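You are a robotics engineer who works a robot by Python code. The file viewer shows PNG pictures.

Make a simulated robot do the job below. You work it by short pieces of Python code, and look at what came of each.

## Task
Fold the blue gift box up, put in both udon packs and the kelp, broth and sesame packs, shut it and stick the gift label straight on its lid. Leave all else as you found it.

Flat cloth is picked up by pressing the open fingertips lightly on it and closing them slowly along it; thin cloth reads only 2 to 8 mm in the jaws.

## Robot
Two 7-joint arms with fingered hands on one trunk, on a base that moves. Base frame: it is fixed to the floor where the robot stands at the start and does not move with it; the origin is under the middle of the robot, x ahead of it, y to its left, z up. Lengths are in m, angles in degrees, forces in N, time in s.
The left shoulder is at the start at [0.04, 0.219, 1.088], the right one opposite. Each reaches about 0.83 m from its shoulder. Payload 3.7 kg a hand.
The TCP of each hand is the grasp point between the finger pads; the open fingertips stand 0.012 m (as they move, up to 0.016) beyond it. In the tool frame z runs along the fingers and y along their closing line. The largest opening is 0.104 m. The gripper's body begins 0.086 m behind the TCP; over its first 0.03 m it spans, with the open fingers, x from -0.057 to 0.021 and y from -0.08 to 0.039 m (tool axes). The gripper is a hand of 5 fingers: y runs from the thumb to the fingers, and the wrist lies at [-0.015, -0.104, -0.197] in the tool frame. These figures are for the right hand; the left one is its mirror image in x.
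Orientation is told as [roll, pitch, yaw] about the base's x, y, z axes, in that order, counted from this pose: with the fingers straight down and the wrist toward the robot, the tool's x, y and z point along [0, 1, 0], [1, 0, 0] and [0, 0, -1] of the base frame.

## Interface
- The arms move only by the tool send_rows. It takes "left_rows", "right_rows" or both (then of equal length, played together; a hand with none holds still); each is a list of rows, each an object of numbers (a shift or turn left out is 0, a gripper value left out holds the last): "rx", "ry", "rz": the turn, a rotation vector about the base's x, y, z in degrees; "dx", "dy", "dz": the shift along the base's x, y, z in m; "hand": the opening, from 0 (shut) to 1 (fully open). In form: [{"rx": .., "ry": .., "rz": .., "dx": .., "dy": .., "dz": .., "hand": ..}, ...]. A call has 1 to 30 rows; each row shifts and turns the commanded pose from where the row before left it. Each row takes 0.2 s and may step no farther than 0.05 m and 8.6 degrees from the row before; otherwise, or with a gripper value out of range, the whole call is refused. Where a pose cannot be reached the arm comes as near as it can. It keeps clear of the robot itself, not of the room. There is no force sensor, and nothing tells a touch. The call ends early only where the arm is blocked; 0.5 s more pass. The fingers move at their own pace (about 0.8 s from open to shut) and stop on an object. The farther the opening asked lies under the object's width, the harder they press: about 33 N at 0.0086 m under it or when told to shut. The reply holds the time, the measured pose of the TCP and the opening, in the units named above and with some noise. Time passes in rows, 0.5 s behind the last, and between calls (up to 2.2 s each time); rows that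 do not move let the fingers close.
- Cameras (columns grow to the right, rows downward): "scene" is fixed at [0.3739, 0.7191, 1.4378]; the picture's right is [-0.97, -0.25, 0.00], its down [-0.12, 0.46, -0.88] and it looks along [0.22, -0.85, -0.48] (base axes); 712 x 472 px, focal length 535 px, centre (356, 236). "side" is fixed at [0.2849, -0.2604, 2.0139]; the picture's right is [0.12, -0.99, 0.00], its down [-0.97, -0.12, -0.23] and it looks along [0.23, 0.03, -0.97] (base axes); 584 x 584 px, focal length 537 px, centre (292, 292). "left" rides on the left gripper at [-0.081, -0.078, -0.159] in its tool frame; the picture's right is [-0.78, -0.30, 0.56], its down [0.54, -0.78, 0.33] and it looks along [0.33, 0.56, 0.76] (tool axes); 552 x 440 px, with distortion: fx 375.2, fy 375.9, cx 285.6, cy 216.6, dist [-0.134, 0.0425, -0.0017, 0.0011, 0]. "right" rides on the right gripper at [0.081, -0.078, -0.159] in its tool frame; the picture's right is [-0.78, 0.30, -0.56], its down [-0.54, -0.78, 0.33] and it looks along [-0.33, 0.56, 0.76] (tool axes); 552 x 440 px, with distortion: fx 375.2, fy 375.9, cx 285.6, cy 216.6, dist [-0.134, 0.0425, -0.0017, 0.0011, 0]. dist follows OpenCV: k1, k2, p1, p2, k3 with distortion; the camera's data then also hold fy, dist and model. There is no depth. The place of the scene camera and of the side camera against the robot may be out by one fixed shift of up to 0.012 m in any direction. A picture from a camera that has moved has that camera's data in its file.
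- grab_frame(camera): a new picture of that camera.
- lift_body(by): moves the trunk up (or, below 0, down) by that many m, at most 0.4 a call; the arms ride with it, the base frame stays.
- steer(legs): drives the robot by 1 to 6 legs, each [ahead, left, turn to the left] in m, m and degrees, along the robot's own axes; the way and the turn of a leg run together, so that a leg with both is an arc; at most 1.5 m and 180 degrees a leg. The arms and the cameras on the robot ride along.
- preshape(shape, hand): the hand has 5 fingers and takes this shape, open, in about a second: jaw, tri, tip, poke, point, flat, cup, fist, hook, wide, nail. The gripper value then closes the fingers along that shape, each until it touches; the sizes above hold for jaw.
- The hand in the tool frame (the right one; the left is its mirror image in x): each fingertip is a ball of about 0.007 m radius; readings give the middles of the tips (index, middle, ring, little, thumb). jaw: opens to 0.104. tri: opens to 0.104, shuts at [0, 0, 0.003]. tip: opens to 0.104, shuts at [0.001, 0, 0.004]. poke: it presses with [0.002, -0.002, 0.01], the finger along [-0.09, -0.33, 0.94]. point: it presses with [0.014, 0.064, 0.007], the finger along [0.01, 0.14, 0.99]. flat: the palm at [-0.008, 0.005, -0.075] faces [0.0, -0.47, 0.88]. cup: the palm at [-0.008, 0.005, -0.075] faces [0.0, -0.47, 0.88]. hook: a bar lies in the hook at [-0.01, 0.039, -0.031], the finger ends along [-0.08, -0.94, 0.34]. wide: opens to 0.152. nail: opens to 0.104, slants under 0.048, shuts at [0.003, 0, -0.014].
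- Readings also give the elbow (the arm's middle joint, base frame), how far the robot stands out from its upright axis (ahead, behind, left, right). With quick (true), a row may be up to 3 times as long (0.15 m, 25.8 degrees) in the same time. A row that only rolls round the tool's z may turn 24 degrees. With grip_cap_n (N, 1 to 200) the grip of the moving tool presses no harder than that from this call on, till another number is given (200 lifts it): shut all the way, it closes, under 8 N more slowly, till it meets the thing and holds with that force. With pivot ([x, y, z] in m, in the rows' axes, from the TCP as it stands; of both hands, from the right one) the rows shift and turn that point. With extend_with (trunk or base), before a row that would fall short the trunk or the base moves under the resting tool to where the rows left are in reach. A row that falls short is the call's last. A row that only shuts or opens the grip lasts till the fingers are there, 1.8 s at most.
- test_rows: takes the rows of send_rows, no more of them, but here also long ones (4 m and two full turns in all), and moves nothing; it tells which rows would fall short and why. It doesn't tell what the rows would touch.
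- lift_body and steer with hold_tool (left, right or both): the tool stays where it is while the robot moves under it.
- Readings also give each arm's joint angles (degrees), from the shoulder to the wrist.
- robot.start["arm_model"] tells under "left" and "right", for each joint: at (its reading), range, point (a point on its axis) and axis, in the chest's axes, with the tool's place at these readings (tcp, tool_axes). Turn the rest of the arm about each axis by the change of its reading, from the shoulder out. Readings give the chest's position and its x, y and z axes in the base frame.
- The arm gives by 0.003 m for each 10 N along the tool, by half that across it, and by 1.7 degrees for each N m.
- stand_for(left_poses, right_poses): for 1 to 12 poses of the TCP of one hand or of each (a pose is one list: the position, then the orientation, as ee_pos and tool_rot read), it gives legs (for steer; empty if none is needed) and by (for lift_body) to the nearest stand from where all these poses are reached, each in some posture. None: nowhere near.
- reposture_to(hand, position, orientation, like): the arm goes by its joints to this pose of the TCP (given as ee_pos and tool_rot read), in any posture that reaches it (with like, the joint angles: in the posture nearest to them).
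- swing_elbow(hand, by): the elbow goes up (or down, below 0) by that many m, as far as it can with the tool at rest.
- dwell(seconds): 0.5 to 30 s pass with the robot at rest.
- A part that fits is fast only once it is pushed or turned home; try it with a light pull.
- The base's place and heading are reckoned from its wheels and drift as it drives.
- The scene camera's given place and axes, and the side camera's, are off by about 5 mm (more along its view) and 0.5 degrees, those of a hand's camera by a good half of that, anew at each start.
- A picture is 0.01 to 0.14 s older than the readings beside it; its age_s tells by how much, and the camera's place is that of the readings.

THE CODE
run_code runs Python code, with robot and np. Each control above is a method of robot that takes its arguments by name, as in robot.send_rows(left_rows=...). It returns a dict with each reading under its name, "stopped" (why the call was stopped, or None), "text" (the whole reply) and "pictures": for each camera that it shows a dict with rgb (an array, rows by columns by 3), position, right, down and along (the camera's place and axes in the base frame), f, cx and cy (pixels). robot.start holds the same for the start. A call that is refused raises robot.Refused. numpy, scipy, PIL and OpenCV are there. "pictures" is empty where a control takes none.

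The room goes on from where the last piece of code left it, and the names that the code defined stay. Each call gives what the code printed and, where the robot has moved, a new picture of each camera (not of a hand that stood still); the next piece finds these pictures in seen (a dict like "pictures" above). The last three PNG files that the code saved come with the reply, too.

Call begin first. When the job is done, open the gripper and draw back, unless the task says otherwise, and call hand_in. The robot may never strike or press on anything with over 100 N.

Request:
begin()

```text
The code runs in /workdir/runs/start0.
t: 0.0
left_ee_pos: [0.3563, -0.0618, 1.2058]
left_tool_rot: [0.1, -0.1, 0.0]
left_gripper_width: 0.1036
left_shape: jaw
left_fingertips: [[-0.0057, 0.0575, 0.0024], [0.0102, 0.0595, 0.0039], [0.0275, 0.0598, -0.0008], [0.0415, 0.0559, -0.018], [0.0001, -0.0583, 0.0021]]
left_joint angles: [138.9, 7.2, -80.9, 89.3, -78.2, 100.5, -95.7]
left_elbow: [0.2456, 0.237, 1.3274]
right_ee_pos: [0.3869, -0.4184, 1.1774]
right_tool_rot: [0.2, 0.1, 0.0]
right_gripper_width: 0.1033
right_shape: jaw
right_fingertips: [[0.006, 0.0577, 0.003], [-0.0107, 0.0588, 0.0043], [-0.0283, 0.0594, 0.0002], [-0.0436, 0.0573, -0.0194], [0.0006, -0.0588, 0.0017]]
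right_joint angles: [101.2, 70.4, -41.0, 97.9, 84.4, -115.3, 22.5]
right_elbow: [0.154, -0.5121, 1.1276]
trunk travel left (down, up): [-0.325, 0.146]
robot x, y, heading: [-0.0012, 0.0004, -0.3]
stands out: [0.463, 0.387, 0.296, 0.586]
chest position: [0.001, -0.0015, 1.0883]
chest axes: [[1.0, 0.0, -0.0009], [0.0, 1.0, 0.0021], [0.0009, -0.0021, 1.0]]
at 0 s; pictures: scene, right, left, side
```

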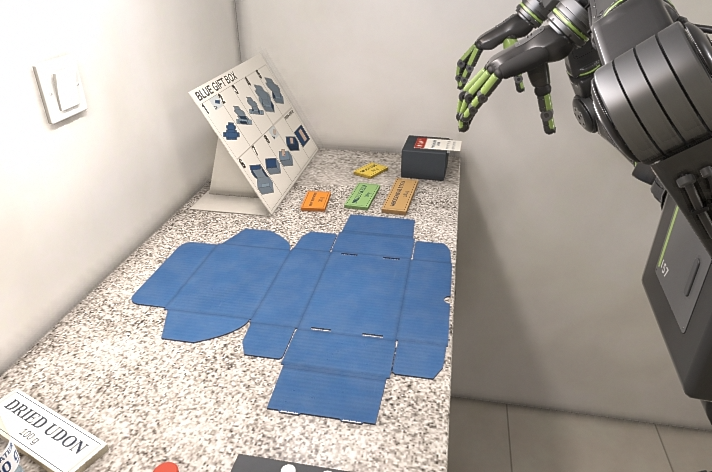

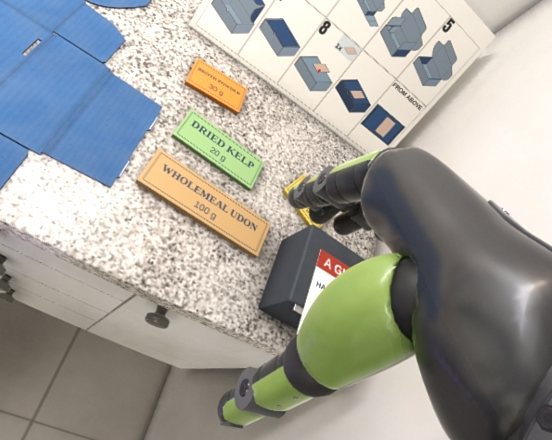

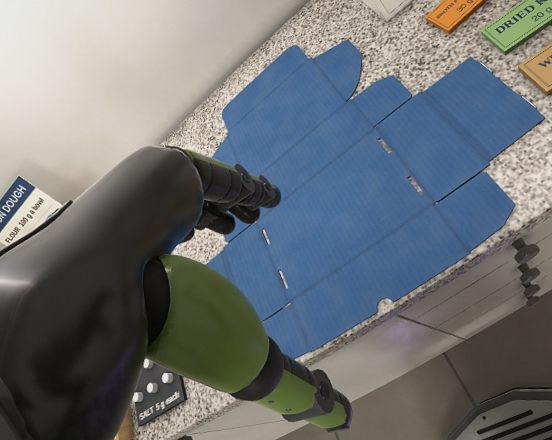

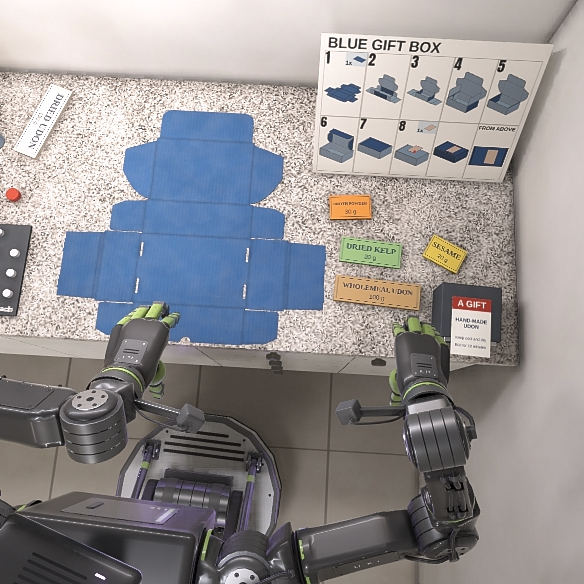

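```python
from PIL import Image
import cv2, json
P=robot.start['pictures']
print(robot.start.keys())
for k,v in P.items():
    print(k,{a:(b if a!='rgb' else b.shape) for a,b in v.items()})
def crop(im,box,s,name):
    Image.fromarray(im).crop(box).resize((int((box[2]-box[0])*s),int((box[3]-box[1])*s)),Image.LANCZOS).save(name)
crop(P['side']['rgb'],(305,25,560,195),5,'a.png')
crop(P['side']['rgb'],(40,95,340,360),4,'b.png')
crop(P['scene']['rgb'],(120,190,470,440),3.5,'c.png')
print(robot.start['arm_model'])
```

```text
dict_keys(['stopped', 'text', 't', 'left_ee_pos', 'left_tool_rot', 'left_gripper_width', 'left_shape', 'left_fingertips', 'left_joint angles', 'left_elbow', 'right_ee_pos', 'right_tool_rot', 'right_gripper_width', 'right_shape', 'right_fingertips', 'right_joint angles', 'right_elbow', 'trunk travel left (down, up)', 'robot x, y, heading', 'stands out', 'chest position', 'chest axes', 'pictures', 'arm_model'])
scene {'position': array([0.3739, 0.7191, 1.4378]), 'right': array([-0.9694, -0.2456,  0.    ]), 'down': array([-0.1172,  0.4628, -0.8787]), 'along': array([ 0.2158, -0.8518, -0.4774]), 'f': 534.9, 'cx': 356.0, 'cy': 236.0, 'age_s': 0.041, 'rgb': (472, 712, 3)}
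right {'position': array([ 0.3089, -0.3386,  1.3369]), 'right': array([ 0.2977, -0.7766,  0.5552]), 'down': array([-0.776 , -0.5356, -0.3331]), 'along': array([ 0.5561, -0.3317, -0.7621]), 'f': 375.2, 'cx': 285.6, 'cy': 216.6, 'fy': 375.9, 'dist': array([-0.134 ,  0.0425, -0.0017,  0.0011,  0.    ]), 'model': 'radial', 'age_s': 0.025, 'rgb': (440, 552, 3)}
left {'position': array([ 0.2775, -0.1435,  1.3665]), 'right': array([-0.2961, -0.7761, -0.5567]), 'down': array([-0.7774,  0.5344, -0.3316]), 'along': array([ 0.555 ,  0.3346, -0.7617]), 'f': 375.2, 'cx': 285.6, 'cy': 216.6, 'fy': 375.9, 'dist': array([-0.134 ,  0.0425, -0.0017,  0.0011,  0.    ]), 'model': 'radial', 'age_s': 0.031, 'rgb': (440, 552, 3)}
side {'position': array([ 0.2849, -0.2604,  2.0139]), 'right': array([ 0.1231, -0.9924,  0.    ]), 'down': array([-0.9664, -0.1198, -0.2274]), 'along': array([ 0.2257,  0.028 , -0.9738]), 'f': 537.3, 'cx': 292.0, 'cy': 292.0, 'age_s': 0.023, 'rgb': (584, 584, 3)}
{'left': {'at': [138.86, 7.17, -80.85, 89.3, -78.17, 100.49, -95.69], 'range': [[-66.0, 170.0], [-23.0, 147.0], [-147.0, 147.0], [2.0, 144.0], [-164.0, 164.0], [-115.0, 115.0], [-172.0, 172.0]], 'point': [[0.0391, 0.153, 0.0003], [0.0391, 0.2215, 0.0001], [0.1011, 0.2335, 0.0713], [0.2451, 0.242, 0.2412], [0.2553, 0.1532, 0.2757], [0.2492, -0.0414, 0.3172], [0.2823, -0.0416, 0.2733]], 'axis': [[0.0, -1.0, 0.0021], [-0.7536, 0.0014, 0.6573], [-0.6521, -0.1265, -0.7475], [0.7571, -0.1591, -0.6336], [0.0308, 0.9775, -0.2086], [0.7939, 0.1029, 0.5993], [-0.6028, 0.003, 0.7979]], 'slides': [False, False, False, False, False, False, False], 'tcp': [0.3539, -0.0572, 0.1202], 'tool_axes': [[-0.0011, 1.0, -0.0046], [1.0, 0.0011, 0.0012], [0.0012, -0.0046, -1.0]]}, 'right': {'at': [101.22, 70.43, -40.98, 97.88, 84.37,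 -115.31, 22.49], 'range': [[-66.0, 170.0], [-23.0, 147.0], [-147.0, 147.0], [2.0, 144.0], [-164.0, 164.0], [-115.0, 115.0], [-172.0, 172.0]], 'point': [[0.0391, -0.1483, 0.0009], [0.0391, -0.2168, 0.0011], [0.0703, -0.3065, 0.0075], [0.1524, -0.5112, 0.0397], [0.1985, -0.4966, 0.1224], [0.28, -0.4272, 0.2903], [0.3131, -0.4273, 0.2464]], 'axis': [[0.0, -1.0, 0.0021], [0.1955, -0.0021, -0.9807], [0.3285, -0.9421, 0.0675], [-0.8258, -0.2518, 0.5047], [0.4091, 0.3486, 0.8433], [0.3053, -0.9232, 0.2335], [0.6024, -0.0027, -0.7982]], 'slides': [False, False, False, False, False, False, False], 'tcp': [0.3846, -0.4128, 0.0931], 'tool_axes': [[0.0, 1.0, -0.0034], [1.0, 0.0, 0.0008], [0.0008, -0.0034, -1.0]]}}
at 0 s; pictures: a.png, b.png, c.png
```

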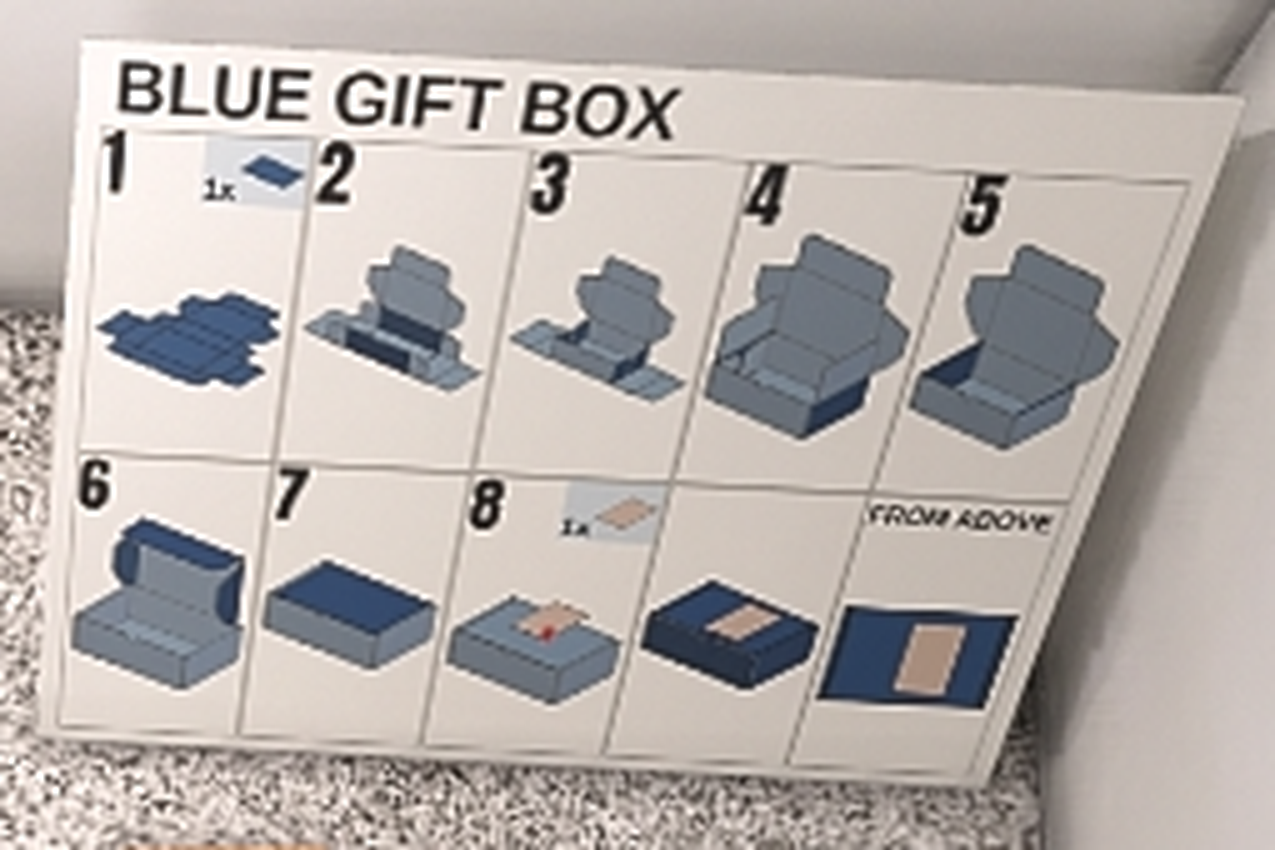

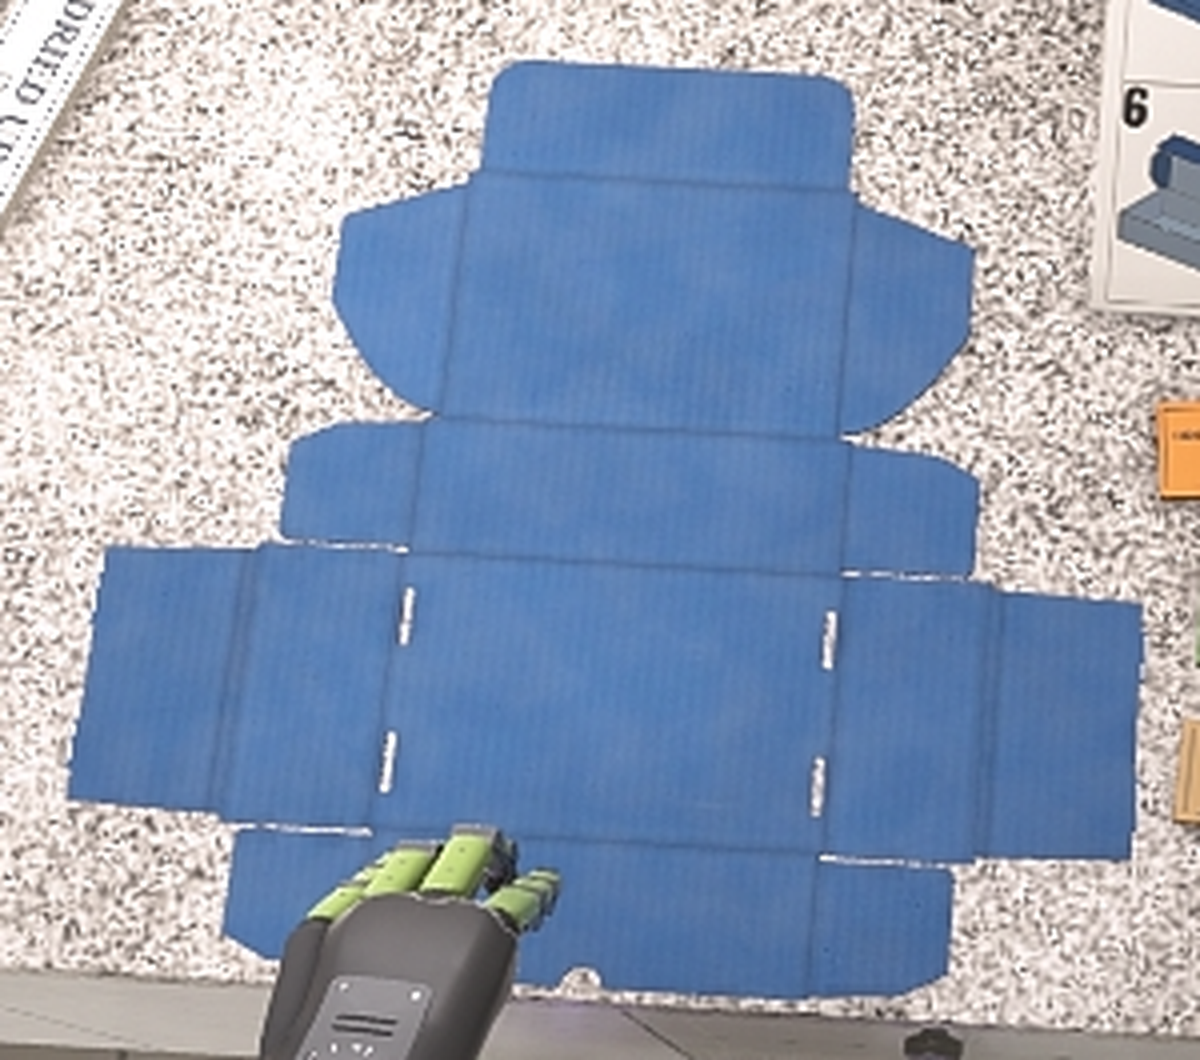

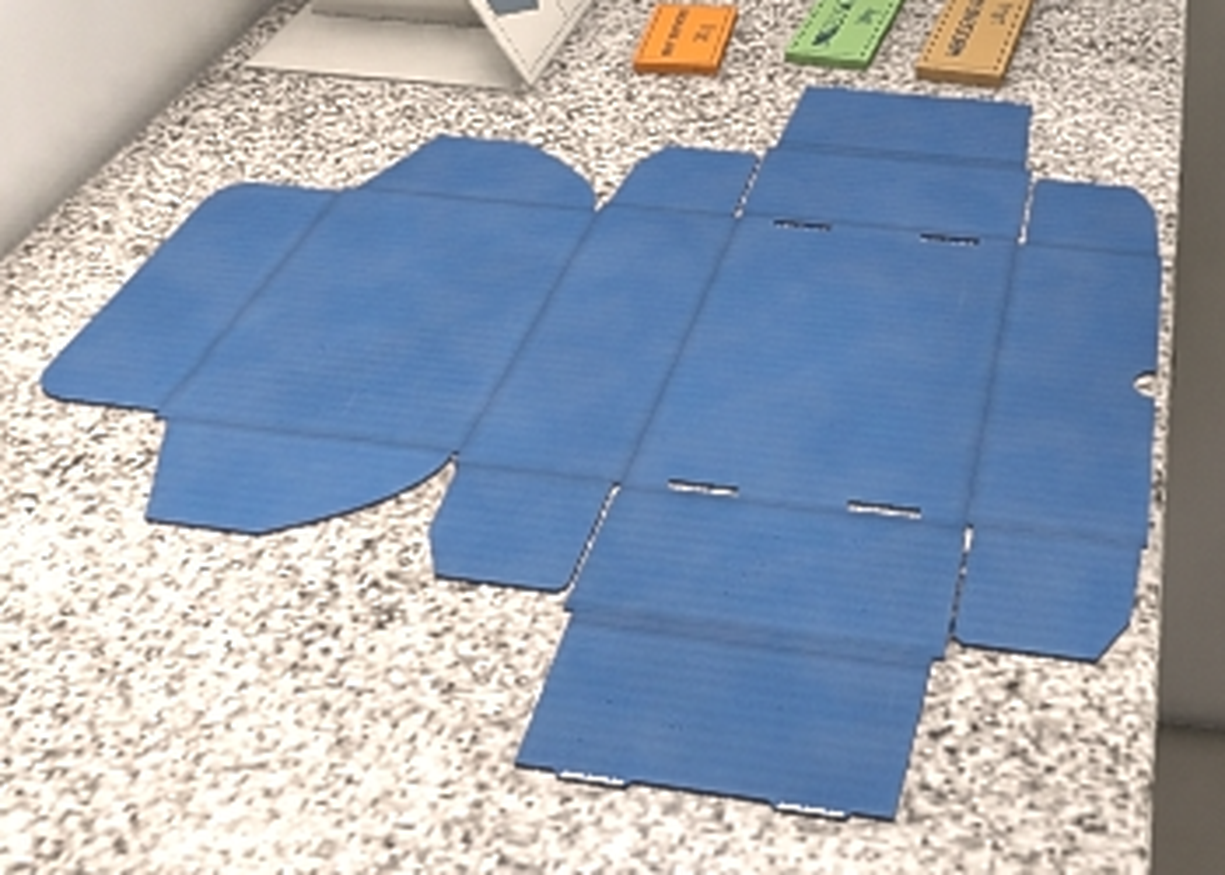

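```python
import time
from scipy.spatial.transform import Rotation as Rot
def Kd(c):
    K=np.array([[c['f'],0,c['cx']],[0,c.get('fy',c['f']),c['cy']],[0,0,1.]])
    d=np.array(c.get('dist',np.zeros(5)),float)
    return K,d
def ray(c,u,v):
    K,d=Kd(c)
    p=cv2.undistortPointsIter(np.array([[[u,v]]],float),K,d,None,None,(3,50,1e-9))[0,0] if hasattr(cv2,'undistortPointsIter') else cv2.undistortPoints(np.array([[[u,v]]],float),K,d)[0,0]
    r=p[0]*np.array(c['right'])+p[1]*np.array(c['down'])+np.array(c['along'])
    return np.array(c['position']),r/np.linalg.norm(r)
def onz(c,u,v,z):
    o,r=ray(c,u,v); return o+r*(z-o[2])/r[2]
def proj(c,X):
    X=np.atleast_2d(np.array(X,float))-np.array(c['position'])
    q=np.stack([X@np.array(c['right']),X@np.array(c['down']),X@np.array(c['along'])],1)
    K,d=Kd(c)
    x=q[:,0]/q[:,2];y=q[:,1]/q[:,2];r2=x*x+y*y
    k=1+d[0]*r2+d[1]*r2*r2
    xd=x*k+2*d[2]*x*y+d[3]*(r2+2*x*x); yd=y*k+d[2]*(r2+2*y*y)+2*d[3]*x*y
    return np.stack([K[0,0]*xd+K[0,2],K[1,1]*yd+K[1,2]],1)
def tri(obs):
    A=np.zeros((3,3));b=np.zeros(3);rs=[]
    for c,u,v in obs:
        o,r=ray(c,u,v);M=np.eye(3)-np.outer(r,r);A+=M;b+=M@o;rs.append((o,M))
    X=np.linalg.solve(A,b)
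    return X,[round(float(np.linalg.norm(M@(X-o))),4) for o,M in rs]
np.set_printoptions(precision=4,suppress=True,linewidth=150)
sd=lambda x,y:(P['side'],40+x/4-.5,95+y/4-.5)
sc=lambda x,y:(P['scene'],120+x/3.5-.5,190+y/3.5-.5)
for n,a,b in [('slotLB',(407,615),(703,488)),('slotLF',(388,762),(884,509)),('slotRB',(830,640),(803,224)),('slotRF',(818,786),(950,238)),('innerLB',(106,547),(518,766)),('innerLF',(69,798),(895,819)),('innerRB',(1142,603),(806,87)),('innerRF',(1131,859),(1031,105))]:
    print(n,tri([sd(*a),sc(*b)]))
crop(P['left']['rgb'],(200,20,552,370),3.4,'a.png')
crop(P['right']['rgb'],(0,0,500,350),2.5,'b.png')
crop(P['side']['rgb'],(310,180,540,380),5,'c.png')
```

```text
slotLB (array([0.59  , 0.1004, 0.9222]), [0.0031, 0.0031])
slotLF (array([0.5098, 0.0954, 0.9224]), [0.0029, 0.0029])
slotRB (array([ 0.6038, -0.1249,  0.9258]), [0.0023, 0.0023])
slotRF (array([ 0.5242, -0.1299,  0.9257]), [0.0026, 0.0026])
innerLB (array([0.6079, 0.2681, 0.9204]), [0.0035, 0.0035])
innerLF (array([0.4699, 0.258 , 0.9198]), [0.0037, 0.0037])
innerRB (array([ 0.6445, -0.2863,  0.9264]), [0.0021, 0.0021])
innerRF (array([ 0.506 , -0.2956,  0.9264]), [0.0023, 0.0023])
at 0 s; pictures: a.png, b.png, c.png
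```

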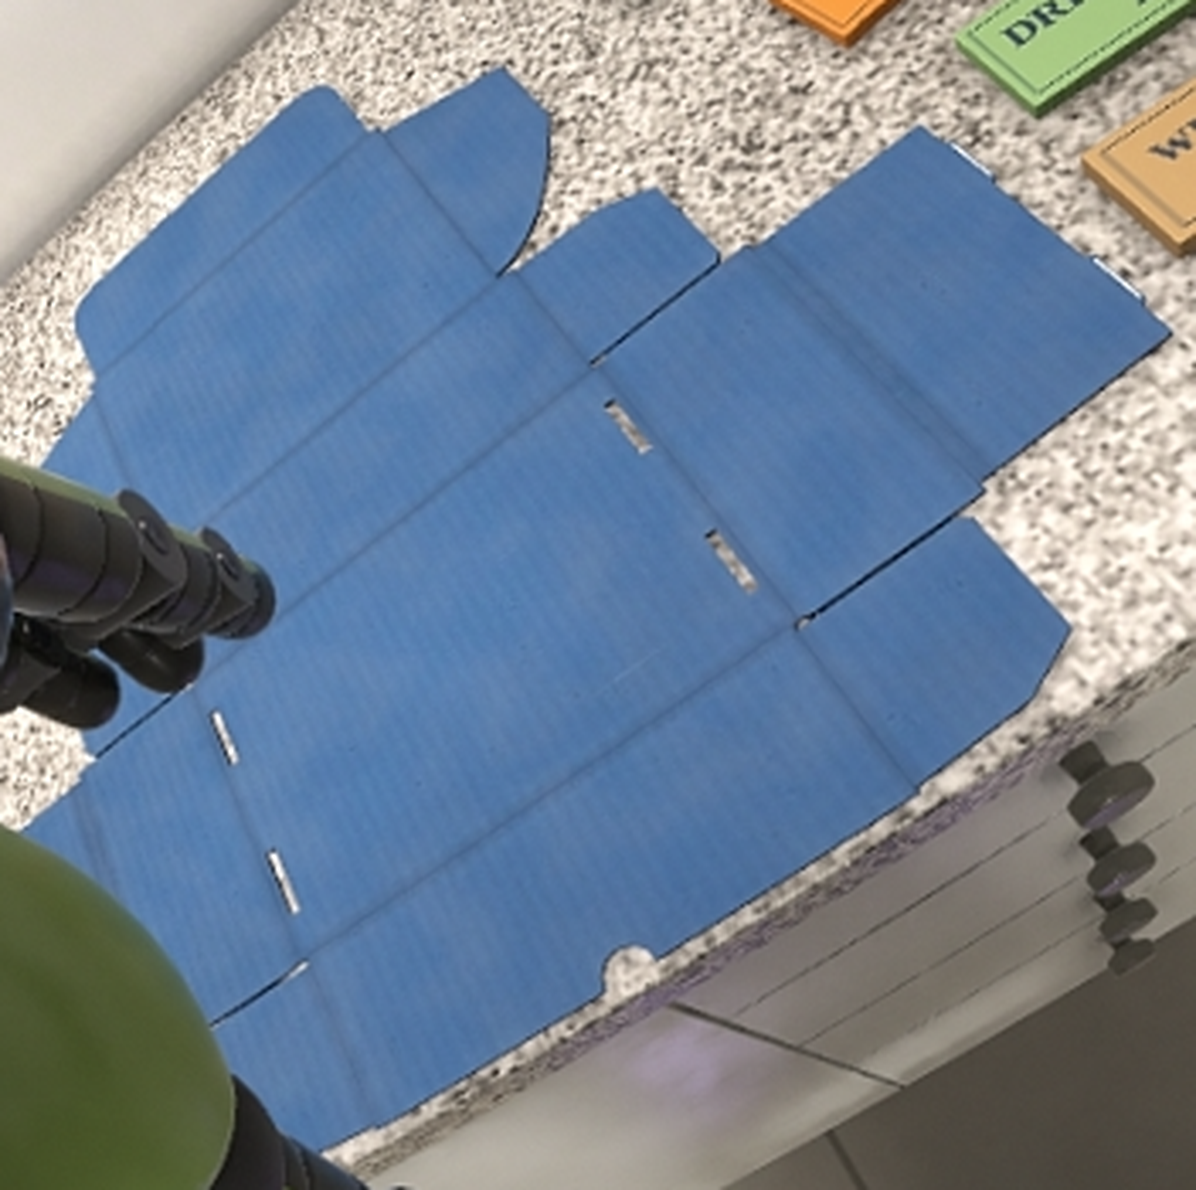

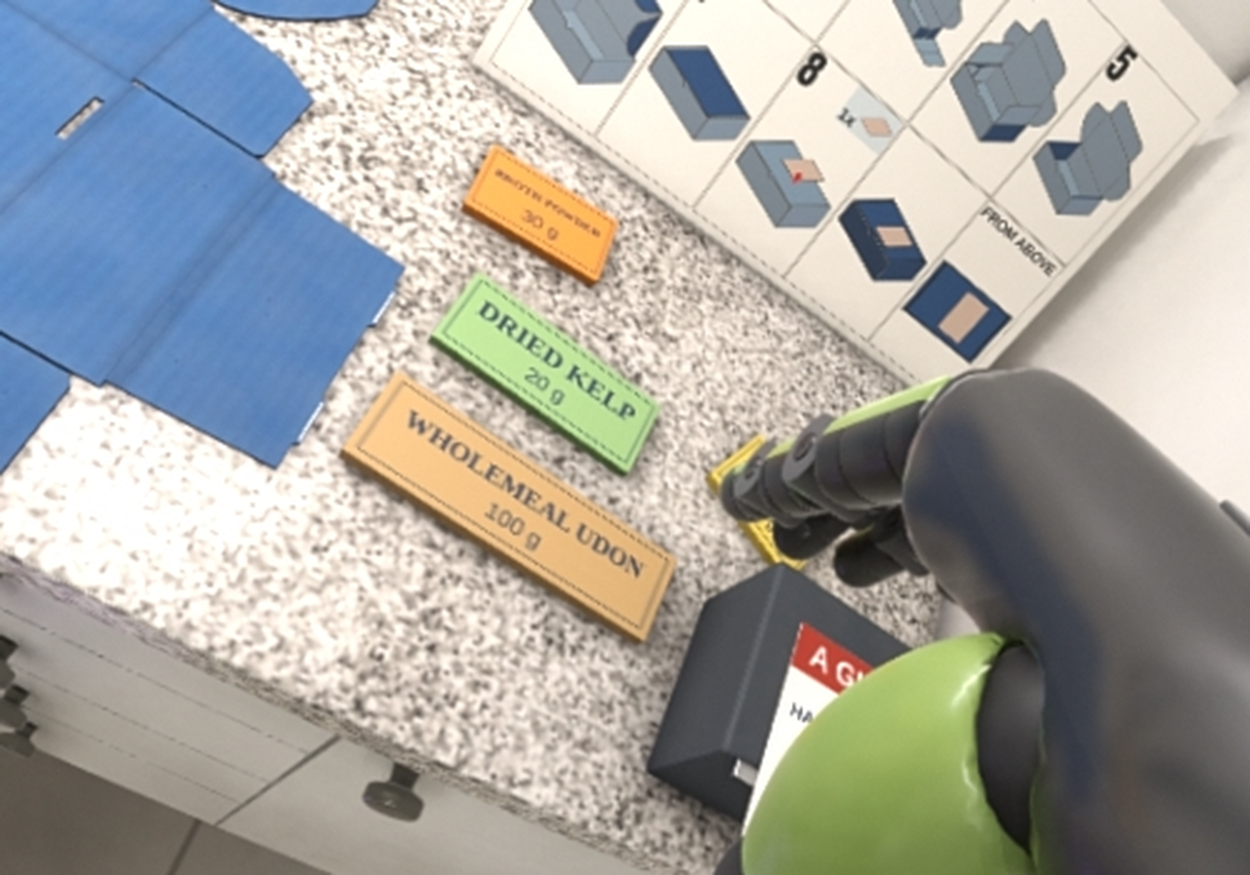

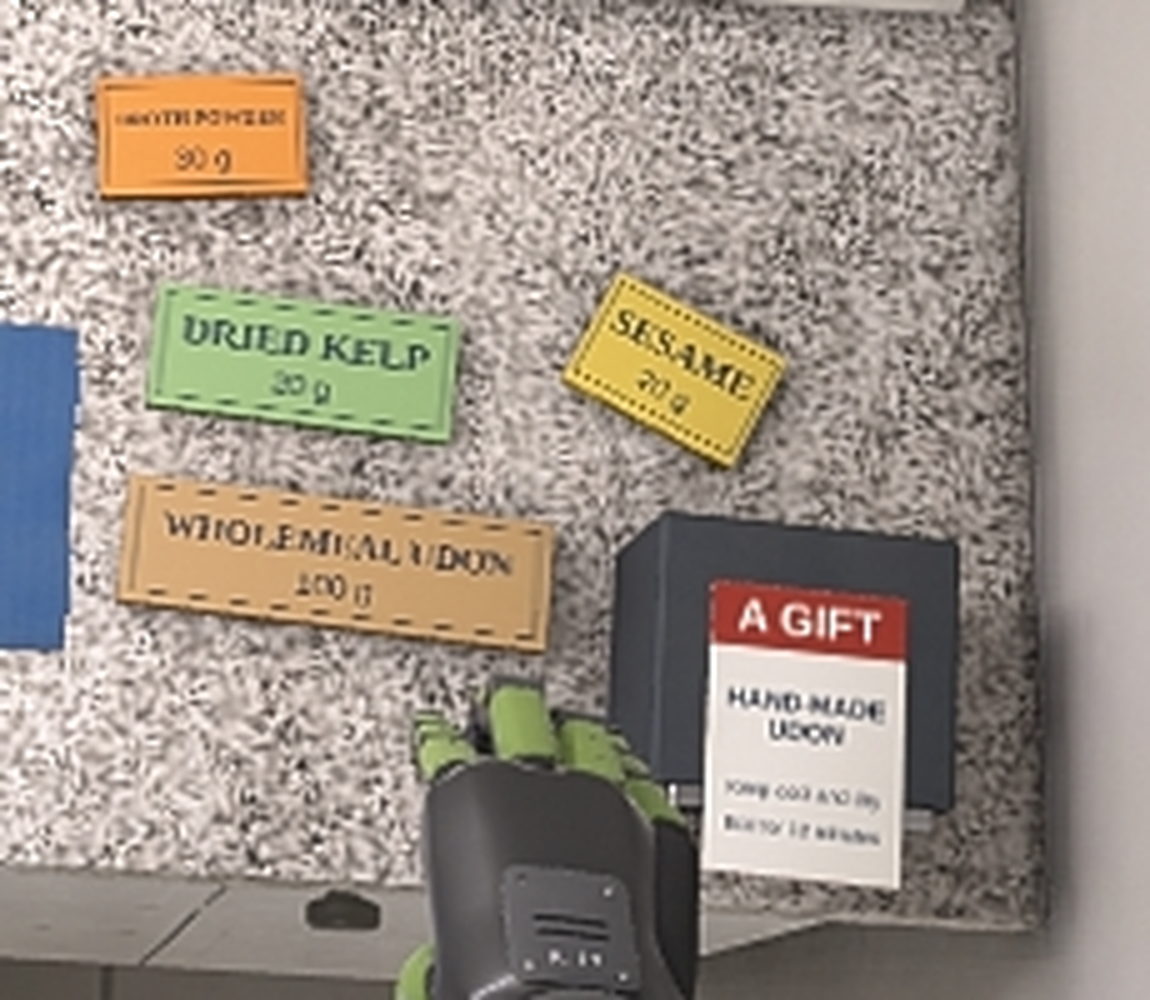

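```python
R0=np.array([[0,1,0],[1,0,0],[0,0,-1.]]).T
def rpy2R(rpy): return Rot.from_euler('xyz',rpy,degrees=True).as_matrix()@R0
def R2rpy(R): return Rot.from_matrix(R@R0.T).as_euler('xyz',degrees=True)
S={'r':robot.start}
LOG=[]
def upd(r):
    S['r']=r
    return r
def pose(h,r=None):
    r=r or S['r']; return np.array(r[h+'_ee_pos'],float),rpy2R(r[h+'_tool_rot'])
def tips(h,r=None):
    r=r or S['r'];p,R=pose(h,r); return p+np.array(r[h+'_fingertips'])@R.T
def show(r=None):
    r=r or S['r']
    for h in('left','right'):
        print(h,r[h+'_ee_pos'],r[h+'_tool_rot'],r[h+'_gripper_width'],r[h+'_shape'],'q',r[h+'_joint angles'],'elb',r[h+'_elbow'])
    print('t',r['t'],'stopped',r['stopped'],'base',r['robot x, y, heading'],'chest',r['chest position'])
AM=robot.start['arm_model']
def fk(h,q,chest=None,axes=None,allpts=False):
    m=AM[h];R=np.eye(3);t=np.zeros(3);pts=[]
    for i in range(7):
        a=np.array(m['axis'][i]);a=a/np.linalg.norm(a);p=np.array(m['point'][i])
        pts.append(R@p+t)
        Ri=Rot.from_rotvec(a*np.radians(q[i]-m['at'][i])).as_matrix()
        t=R@(p-Ri@p)+t;R=R@Ri
    tcp=R@np.array(m['tcp'])+t;Rt=R@np.array(m['tool_axes']).T
    c=np.array(S['r']['chest position'] if chest is None else chest);A=np.array(S['r']['chest axes'] if axes is None else axes).T
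    if allpts: return c+A@tcp,A@Rt,c+np.array(pts)@A.T
    return c+A@tcp,A@Rt
from scipy.optimize import least_squares
def ik(h,p,R,q0,chest=None,axes=None,w=0.0003,marg=3):
    rg=np.array(AM[h]['range']);lo=rg[:,0]+marg;hi=rg[:,1]-marg
    q0=np.clip(np.array(q0,float),lo+.1,hi-.1)
    def f(q):
        a,B=fk(h,q,chest,axes)
        return np.r_[(a-p),0.2*Rot.from_matrix(B@R.T).as_rotvec(),w*np.radians(q-q0)]
    s=least_squares(f,q0,bounds=(lo,hi),x_scale=50,max_nfev=60)
    return s.x,np.linalg.norm(s.fun[:6])
for h in('left','right'):
    a,B=fk(h,S['r'][h+'_joint angles']);print(a,R2rpy(B))
r=upd(robot.lift_body(by=0.12));show()
print(r['text'])
```

```text
[ 0.3553 -0.0586  1.2082] [-0.1202 -0.0793  0.1244]
[ 0.3858 -0.4141  1.18  ] [-0.082   0.0407  0.0579]
left [0.3572, -0.0622, 1.3248] [0.2, 0.0, -0.1] 0.1036 jaw q [138.9, 7.3, -80.9, 89.6, -78.1, 100.4, -95.6] elb [0.2446, 0.2399, 1.4487]
right [0.3866, -0.4175, 1.2971] [0.2, 0.1, 0.0] 0.1033 jaw q [101.0, 70.6, -40.8, 98.1, 84.5, -115.3, 22.6] elb [0.1548, -0.5155, 1.2485]
t 2.0 stopped None base [-0.0012, 0.0004, -0.3] chest [0.0017, -0.0031, 1.2094]
t: 2.0
left_ee_pos: [0.3572, -0.0622, 1.3248]
left_tool_rot: [0.2, 0.0, -0.1]
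left_gripper_width: 0.1036
left_shape: jaw
left_fingertips: [[-0.0057, 0.0575, 0.0024], [0.0102, 0.0595, 0.0039], [0.0275, 0.0598, -0.0008], [0.0415, 0.0559, -0.018], [0.0001, -0.0583, 0.0021]]
left_joint angles: [138.9, 7.3, -80.9, 89.6, -78.1, 100.4, -95.6]
left_elbow: [0.2446, 0.2399, 1.4487]
right_ee_pos: [0.3866, -0.4175, 1.2971]
right_tool_rot: [0.2, 0.1, 0.0]
right_gripper_width: 0.1033
right_shape: jaw
right_fingertips: [[0.006, 0.0577, 0.003], [-0.0107, 0.0588, 0.0043], [-0.0283, 0.0594, 0.0002], [-0.0436, 0.0573, -0.0194], [0.0006, -0.0588, 0.0017]]
right_joint angles: [101.0, 70.6, -40.8, 98.1, 84.5, -115.3, 22.6]
right_elbow: [0.1548, -0.5155, 1.2485]
trunk travel left (down, up): [-0.445, 0.026]
robot x, y, heading: [-0.0012, 0.0004, -0.3]
stands out: [0.463, 0.31, 0.295, 0.587]
chest position: [0.0017, -0.0031, 1.2094]
chest axes: [[1.0, 0.0, -0.0016], [0.0, 1.0, 0.0023], [0.0016, -0.0023, 1.0]]
at 2 s; pictures: scene, right, left, side
```

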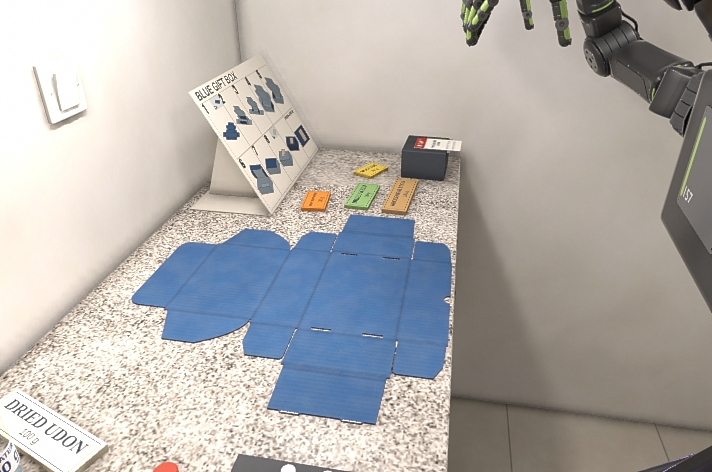

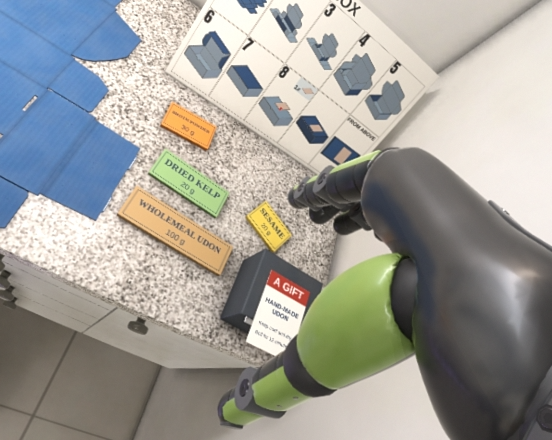

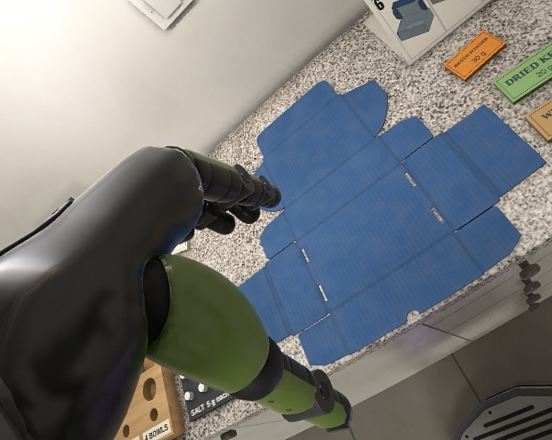

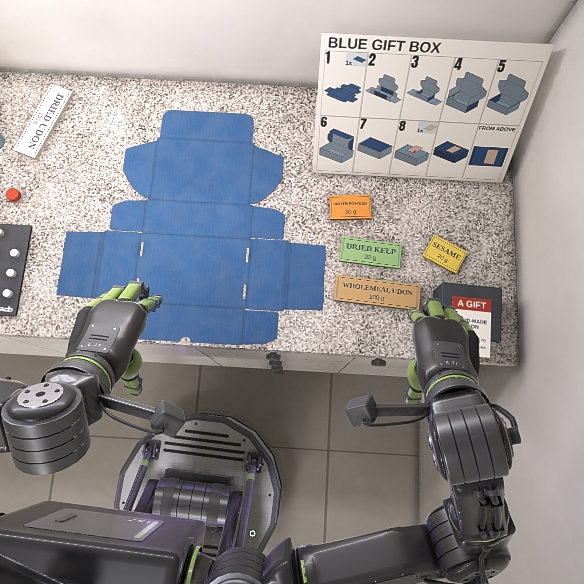

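```python
PICS=[dict(P),dict(seen)]
rng=np.random.default_rng(0)
def iksols(h,p,rpy,n=12,chest=None):
    rg=np.array(AM[h]['range']);out=[]
    R=rpy2R(rpy) if np.ndim(rpy)==1 else rpy
    for i in range(n):
        q0=rng.uniform(rg[:,0]*.7,rg[:,1]*.7)
        q,e=ik(h,np.array(p),R,q0,chest=chest,w=0.00005)
        if e<1e-3:
            out.append((q,fk(h,q,chest,allpts=True)[2][3],np.min(np.minimum(q-rg[:,0],rg[:,1]-q))))
    return out
for h,p,rpy in [('right',(0.55,-0.08,0.95),(0,-10,45)),('left',(0.55,0.08,0.95),(0,-10,-45)),('right',(0.55,-0.08,0.95),(0,0,0)),('right',(0.55,-0.15,0.95),(0,0,90))]:
    print(h,p,rpy)
    for q,e,m in iksols(h,p,rpy): print('  ',q.round(0),e.round(2),round(m))
```

```text
right (0.55, -0.08, 0.95) (0, -10, 45)
   [ 112.   30. -138.   98.   60.   -9.   53.] [ 0.31 -0.37  1.3 ] 9
   [  65.   40.  -70.   98. -117.   49. -169.] [ 0.27 -0.41  1.11] 3
   [ 34. -20.  14.  98.  12. -97. -48.] [ 0.22 -0.12  0.97] 3
   [  38.   19.  -26.   98. -134.   77.  169.] [ 0.24 -0.31  0.98] 3
   [  36.   14.  -20.   98. -138.   80.  165.] [ 0.24 -0.29  0.97] 7
   [ 37.  17. -23.  98.  44. -78. -13.] [ 0.24 -0.3   0.98] 37
   [  73.   42.  -82.   98. -114.   42. -165.] [ 0.28 -0.42  1.14] 7
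   [  91.   41. -107.   98. -110.   28. -155.] [ 0.29 -0.41  1.21] 17
   [ 37.  18. -24.  98.  45. -78. -12.] [ 0.24 -0.31  0.98] 37
   [ 40.  22. -30.  98.  48. -73.  -8.] [ 0.25 -0.33  0.99] 42
   [ 70.  41. -77.  98.  65. -45.  14.] [ 0.28 -0.41  1.13] 46
left (0.55, 0.08, 0.95) (0, -10, -45)
   [  38.   19.  -26.   98. -134.   76.  169.] [0.24 0.31 0.98] 3
   [ 38.  19. -26.  98.  46. -76. -11.] [0.24 0.31 0.98] 39
   [ 35.  13. -19.  98.  41. -81. -16.] [0.24 0.28 0.97] 34
   [ 56.  37. -57.  98.  60. -56.   6.] [0.26 0.4  1.07] 46
   [ 36.  15. -21.  98.  43. -80. -15.] [0.24 0.29 0.97] 35
right (0.55, -0.08, 0.95) (0, 0, 0)
   [ 60.  25. -62.  99.  32. -88.  58.] [ 0.3  -0.34  1.07] 27
   [ 58.  24. -59.  99.  30. -89.  57.] [ 0.3  -0.33  1.06] 26
   [ 57.  23. -57.  99.  29. -90.  56.] [ 0.3  -0.33  1.06] 25
   [ 55.  22. -54.  99.  27. -91.  53.] [ 0.29 -0.32  1.05] 24
   [ 32. -19.  -6.  99. -19. -95.   3.] [ 0.22 -0.12  0.97] 4
   [ 79.  30. -87.  99.  45. -77.  73.] [ 0.32 -0.36  1.15] 38
   [ 40.   7. -31.  99.   8. -98.  32.] [ 0.26 -0.25  0.98] 17
   [ 78.  30. -86.  99.  44. -77.  73.] [ 0.32 -0.36  1.15] 38
   [ 56.  23. -55.  99.  28. -91.  54.] [ 0.29 -0.33  1.05] 24
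right (0.55, -0.15, 0.95) (0, 0, 90)
   [ 63.  30. -49.  68.  90. -86. -62.] [ 0.3  -0.36  1.09] 29
   [ 66.  32. -56.  68.  95. -82. -62.] [ 0.3  -0.37  1.1 ] 33
   [ 62.  29. -48.  68.  89. -87. -62.] [ 0.3  -0.36  1.09] 28
   [ 67.  32. -58.  68. -83.  81. 118.] [ 0.3  -0.37  1.11] 34
   [106. -20. 136.  68.  88.  84.  48.] [ 0.34 -0.13  1.28] 3
   [  99.   33. -120.   68.  -34.   56.  102.] [ 0.32 -0.38  1.24] 27
   [ 83.  36. -90.  68. -59.  67. 113.] [ 0.31 -0.39  1.18] 48
   [ 79.  36. -82.  68. 115. -70. -65.] [ 0.31 -0.39  1.16] 45
   [ 84.  36. -92.  68. -59.  66. 112.] [ 0.31 -0.39  1.18] 49
   [  54.   19.  -25.   68. -110.  100.  116.] [ 0.3  -0.32  1.05] 15
   [ 73.  35. -70.  68. -74.  75. 117.] [ 0.3  -0.38  1.14] 40
at 2 s; pictures: none, as the robot has not moved
```

```python
def gf(cam):
    r=robot.grab_frame(camera=cam); 
    return r['pictures'][cam],r
def repos(h,p,rpy,like):
    q,e=ik(h,np.array(p),rpy2R(rpy),like);print('ik',q.round(0),e)
    r=upd(robot.reposture_to(hand=h,position=list(map(float,p)),orientation=list(map(float,rpy)),like=[float(x) for x in q]))
    return r
repos('left',(0.47,0.2,1.25),(0,-25,-30),[70,35,-70,100,55,-70,30]);show()
repos('right',(0.47,-0.25,1.25),(0,-25,30),[70,35,-70,100,55,-70,30]);show()
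c,r=gf('left');print(r.keys());print({k:v for k,v in c.items() if k!='rgb'})
```

```text
ik [ 84.  64. -44. 120.  81. -70.  26.] 4.5945404422404043e-07
left [0.4707, 0.1993, 1.2498] [0.2, -25.1, -30.2] 0.1036 jaw q [-3.3, 131.9, 18.1, 119.2, 122.6, -18.3, 11.1] elb [0.0707, 0.451, 1.4191]
right [0.3862, -0.4164, 1.2981] [0.2, 0.1, 0.0] 0.1033 jaw q [101.7, 70.6, -41.6, 97.6, 84.6, -115.1, 22.3] elb [0.1538, -0.5127, 1.2476]
t 9.7 stopped None base [-0.0012, 0.0004, -0.3] chest [0.001, -0.0006, 1.2062]
ik [ 82.  71. -42. 115.  89. -67.  16.] 7.052270067331813e-07
left [0.4703, 0.2002, 1.2506] [0.1, -25.1, -30.1] 0.1036 jaw q [-3.5, 131.5, 18.3, 119.4, 121.6, -18.4, 11.7] elb [0.0706, 0.4514, 1.4229]
right [0.4708, -0.25, 1.2503] [0.3, -24.9, 29.6] 0.1036 jaw q [0.5, 124.2, 13.8, 115.9, 128.5, -24.5, -2.0] elb [0.0582, -0.4767, 1.389]
t 14.2 stopped None base [-0.0012, 0.0004, -0.3] chest [0.0016, 0.0001, 1.2086]
dict_keys(['stopped', 'text', 'taken', 'pictures'])
{'position': array([0.3092, 0.201 , 1.3626]), 'right': array([-0.4159, -0.6534, -0.6325]), 'down': array([-0.2164,  0.7467, -0.629 ]), 'along': array([ 0.8833, -0.1247, -0.452 ]), 'f': 375.2, 'cx': 285.6, 'cy': 216.6, 'fy': 375.9, 'dist': array([-0.134 ,  0.0425, -0.0017,  0.0011,  0.    ]), 'model': 'radial', 'age_s': 0.054}
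at 14 s; pictures: scene, right, left, side
```

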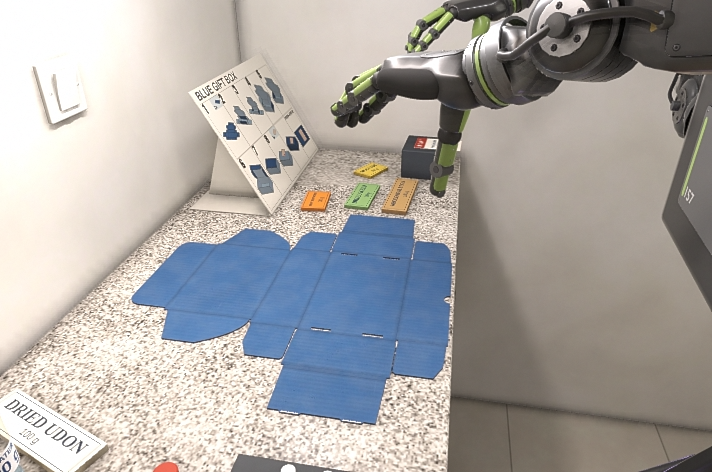

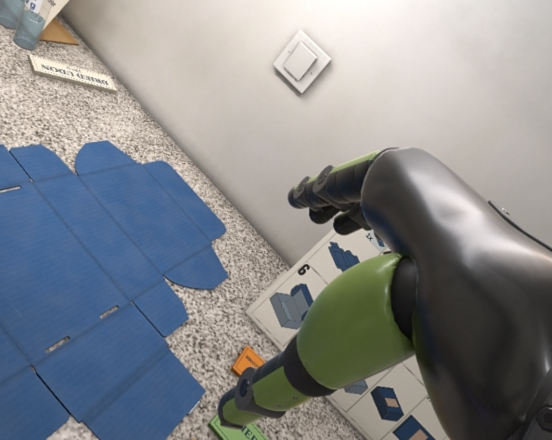

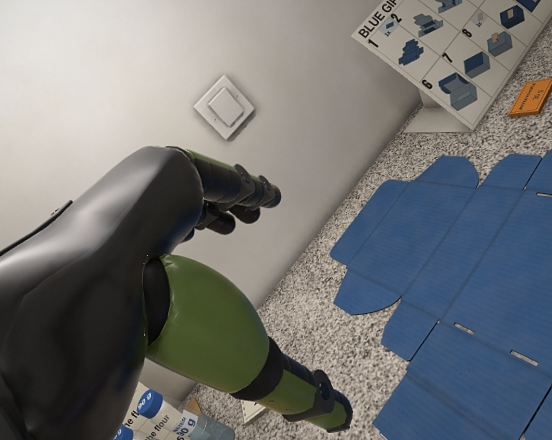

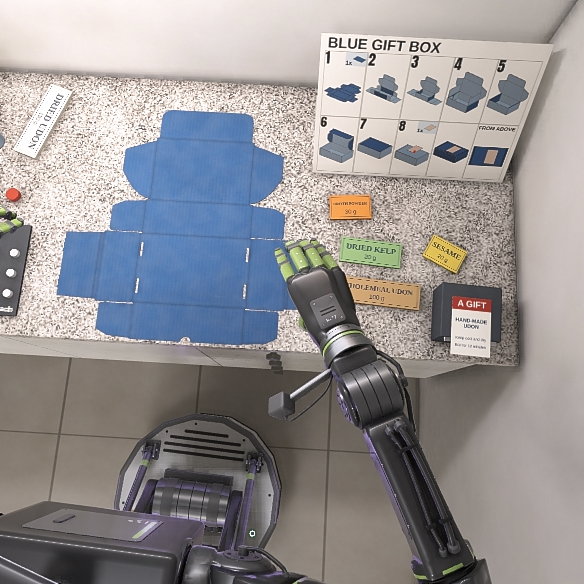

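```python
CMD={'left':[np.array([0.47,0.2,1.25]),rpy2R((0,-25,-30))],'right':[np.array([0.47,-0.25,1.25]),rpy2R((0,-25,30))]}
def toR(o): 
    o=np.array(o,float); return rpy2R(o) if o.ndim==1 else o
def interp(p0,Ra,p1,Rb,n):
    rv=Rot.from_matrix(Rb@Ra.T).as_rotvec()
    return [(p0+(p1-p0)*(i+1)/n,Rot.from_rotvec(rv*(i+1)/n).as_matrix()@Ra) for i in range(n)]
def nsteps(p0,Ra,p1,Rb,v,w):
    return int(max(1,np.ceil(np.linalg.norm(p1-p0)/v-1e-6),np.ceil(np.degrees(Rot.from_matrix(Rb@Ra.T).magnitude())/w-1e-6)))
def mkrows(h,seq,start=None):
    p,R=start or CMD[h];rows=[]
    for e in seq:
        q,Q=e[0],e[1];d=q-p;rv=np.degrees(Rot.from_matrix(Q@R.T).as_rotvec())
        row=dict(dx=float(d[0]),dy=float(d[1]),dz=float(d[2]),rx=float(rv[0]),ry=float(rv[1]),rz=float(rv[2]))
        if len(e)>2 and e[2] is not None: row['hand']=float(e[2])
        rows.append(row);p,R=q,Q
    return rows
def play(L=None,Rr=None,**kw):
    n=max(len(L or []),len(Rr or []))
    seqs={}
    for h,s in(('left',L),('right',Rr)):
        if s: s=list(s); s+= [(s[-1][0],s[-1][1])]*(n-len(s)); seqs[h]=s
    for i in range(0,n,30):
        a={h+'_rows':mkrows(h,s[i:i+30]) for h,s in seqs.items()}
        r=upd(robot.send_rows(**a,**kw))
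        for h,s in seqs.items():
            e=s[i:i+30][-1];CMD[h]=[np.array(e[0]),np.array(e[1])]
        if r['stopped']:
            print('STOPPED',r['stopped'])
            for h in seqs: CMD[h]=list(pose(h))
            raise RuntimeError('stopped')
    return r
def path(h,wps,v=0.035,w=7,start=None):
    p,R=start or CMD[h];seq=[]
    for wp in wps:
        q=np.array(wp[0],float) if wp[0] is not None else p
        Q=toR(wp[1]) if len(wp)>1 and wp[1] is not None else R
        g=wp[2] if len(wp)>2 else None
        s=interp(p,R,q,Q,nsteps(p,R,q,Q,v,w))
        seq+=[(a,b,g) for a,b in s];p,R=q,Q
    return seq
def mv(l=None,r=None,v=0.035,w=7,**kw):
    f=lambda x: x if (x is None or isinstance(x,list)) else [x]
    l,r=f(l),f(r)
    return play(path('left',l,v,w) if l else None,path('right',r,v,w) if r else None,**kw)
def err():
    for h in('left','right'):
        p,R=pose(h);print(h,'pos',p,'err mm',((p-CMD[h][0])*1000).round(1),'rot',np.degrees(Rot.from_matrix(R@CMD[h][1].T).as_rotvec()).round(1),'w',S['r'][h+'_gripper_width'],'q',np.round(S['r'][h+'_joint angles']))
CAL=[]
def calshot(hs=('left','right')):
    robot.dwell(seconds=0.5)
    for h in hs:
        c,_=gf(h);CAL.append((h,c))
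calshot()
mv(l=((0.47,0.2,1.15),(0,10,-50)),r=((0.47,-0.25,1.15),(0,10,50)));err();calshot()
```

```text
left pos [0.4709 0.2013 1.1463] err mm [ 0.9  1.3 -3.7] rot [-0.2  0.1 -0.3] w 0.1036 q [-36. 137.  43.  99. 132. -55. -16.]
right pos [ 0.4697 -0.2503  1.1512] err mm [-0.3 -0.3  1.2] rot [ 0.2 -0.1 -0.3] w 0.1036 q [-32. 134.  35.  97. 136. -57. -24.]
at 17 s; pictures: scene, right, left, side
```

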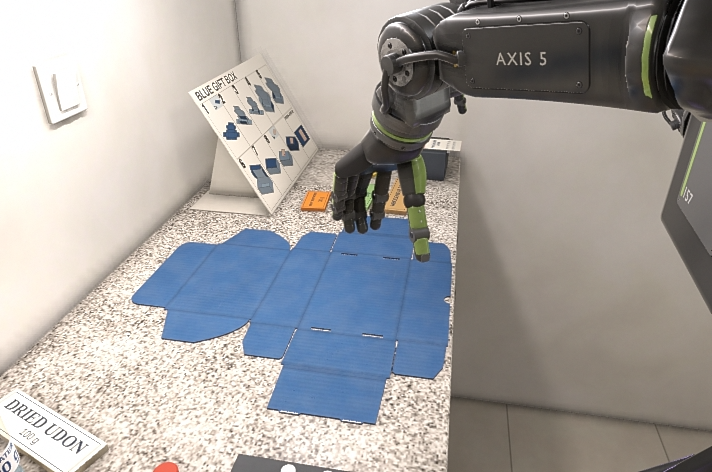

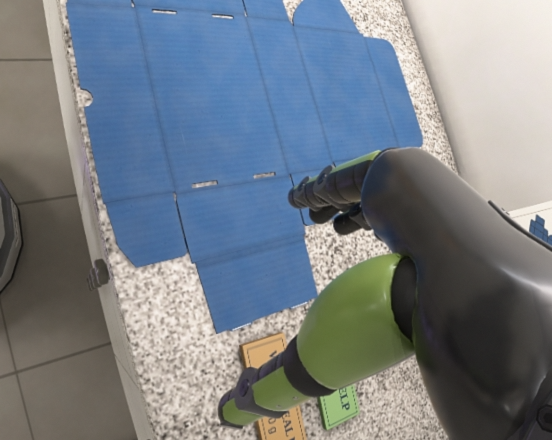

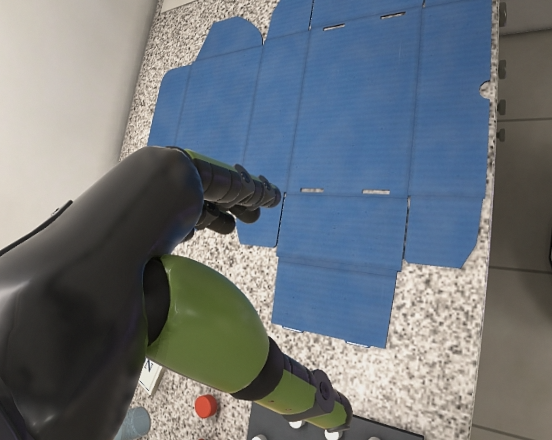

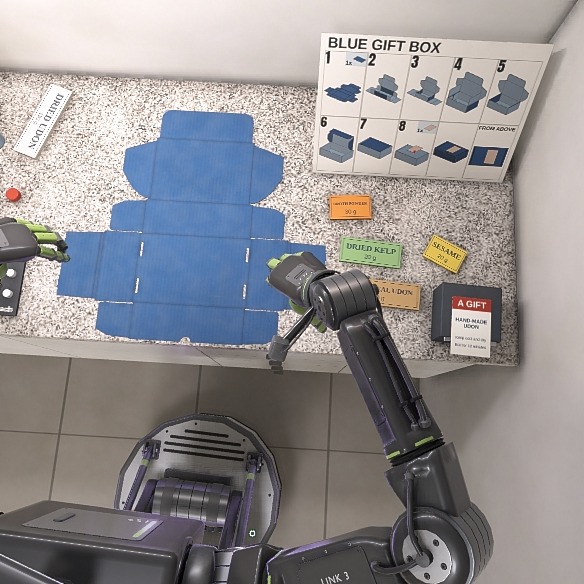

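```python
def repos(h,p,rpy,like):
    R=toR(rpy)
    q,e=ik(h,np.array(p),R,like);print('ik',q.round(0),e)
    r=upd(robot.reposture_to(hand=h,position=list(map(float,p)),orientation=list(map(float,R2rpy(R))),like=[float(x) for x in q]))
    CMD[h]=[np.array(p,float),R]
    return r
repos('left',(0.55,0.13,1.1),(0,0,-35),[70,35,-70,100,55,-70,30])
repos('right',(0.55,-0.2,1.1),(0,0,35),[70,35,-70,100,55,-70,30]);err();calshot()
```

```text
ik [ 81.  39. -60.  96.  73. -79.  18.] 3.571007233895445e-07
ik [ 79.  48. -57.  95.  79. -78.   8.] 5.020220298413637e-07
left pos [0.5504 0.1308 1.0994] err mm [ 0.4  0.8 -0.6] rot [-0.   0.1  0.1] w 0.1036 q [ 80.  39. -59.  96.  73. -80.  17.]
right pos [ 0.5493 -0.1982  1.0983] err mm [-0.7  1.8 -1.7] rot [-0.1  0.1  0.1] w 0.1036 q [ 77.  46. -54.  95.  77. -80.   8.]
at 27 s; pictures: scene, right, left, side
```

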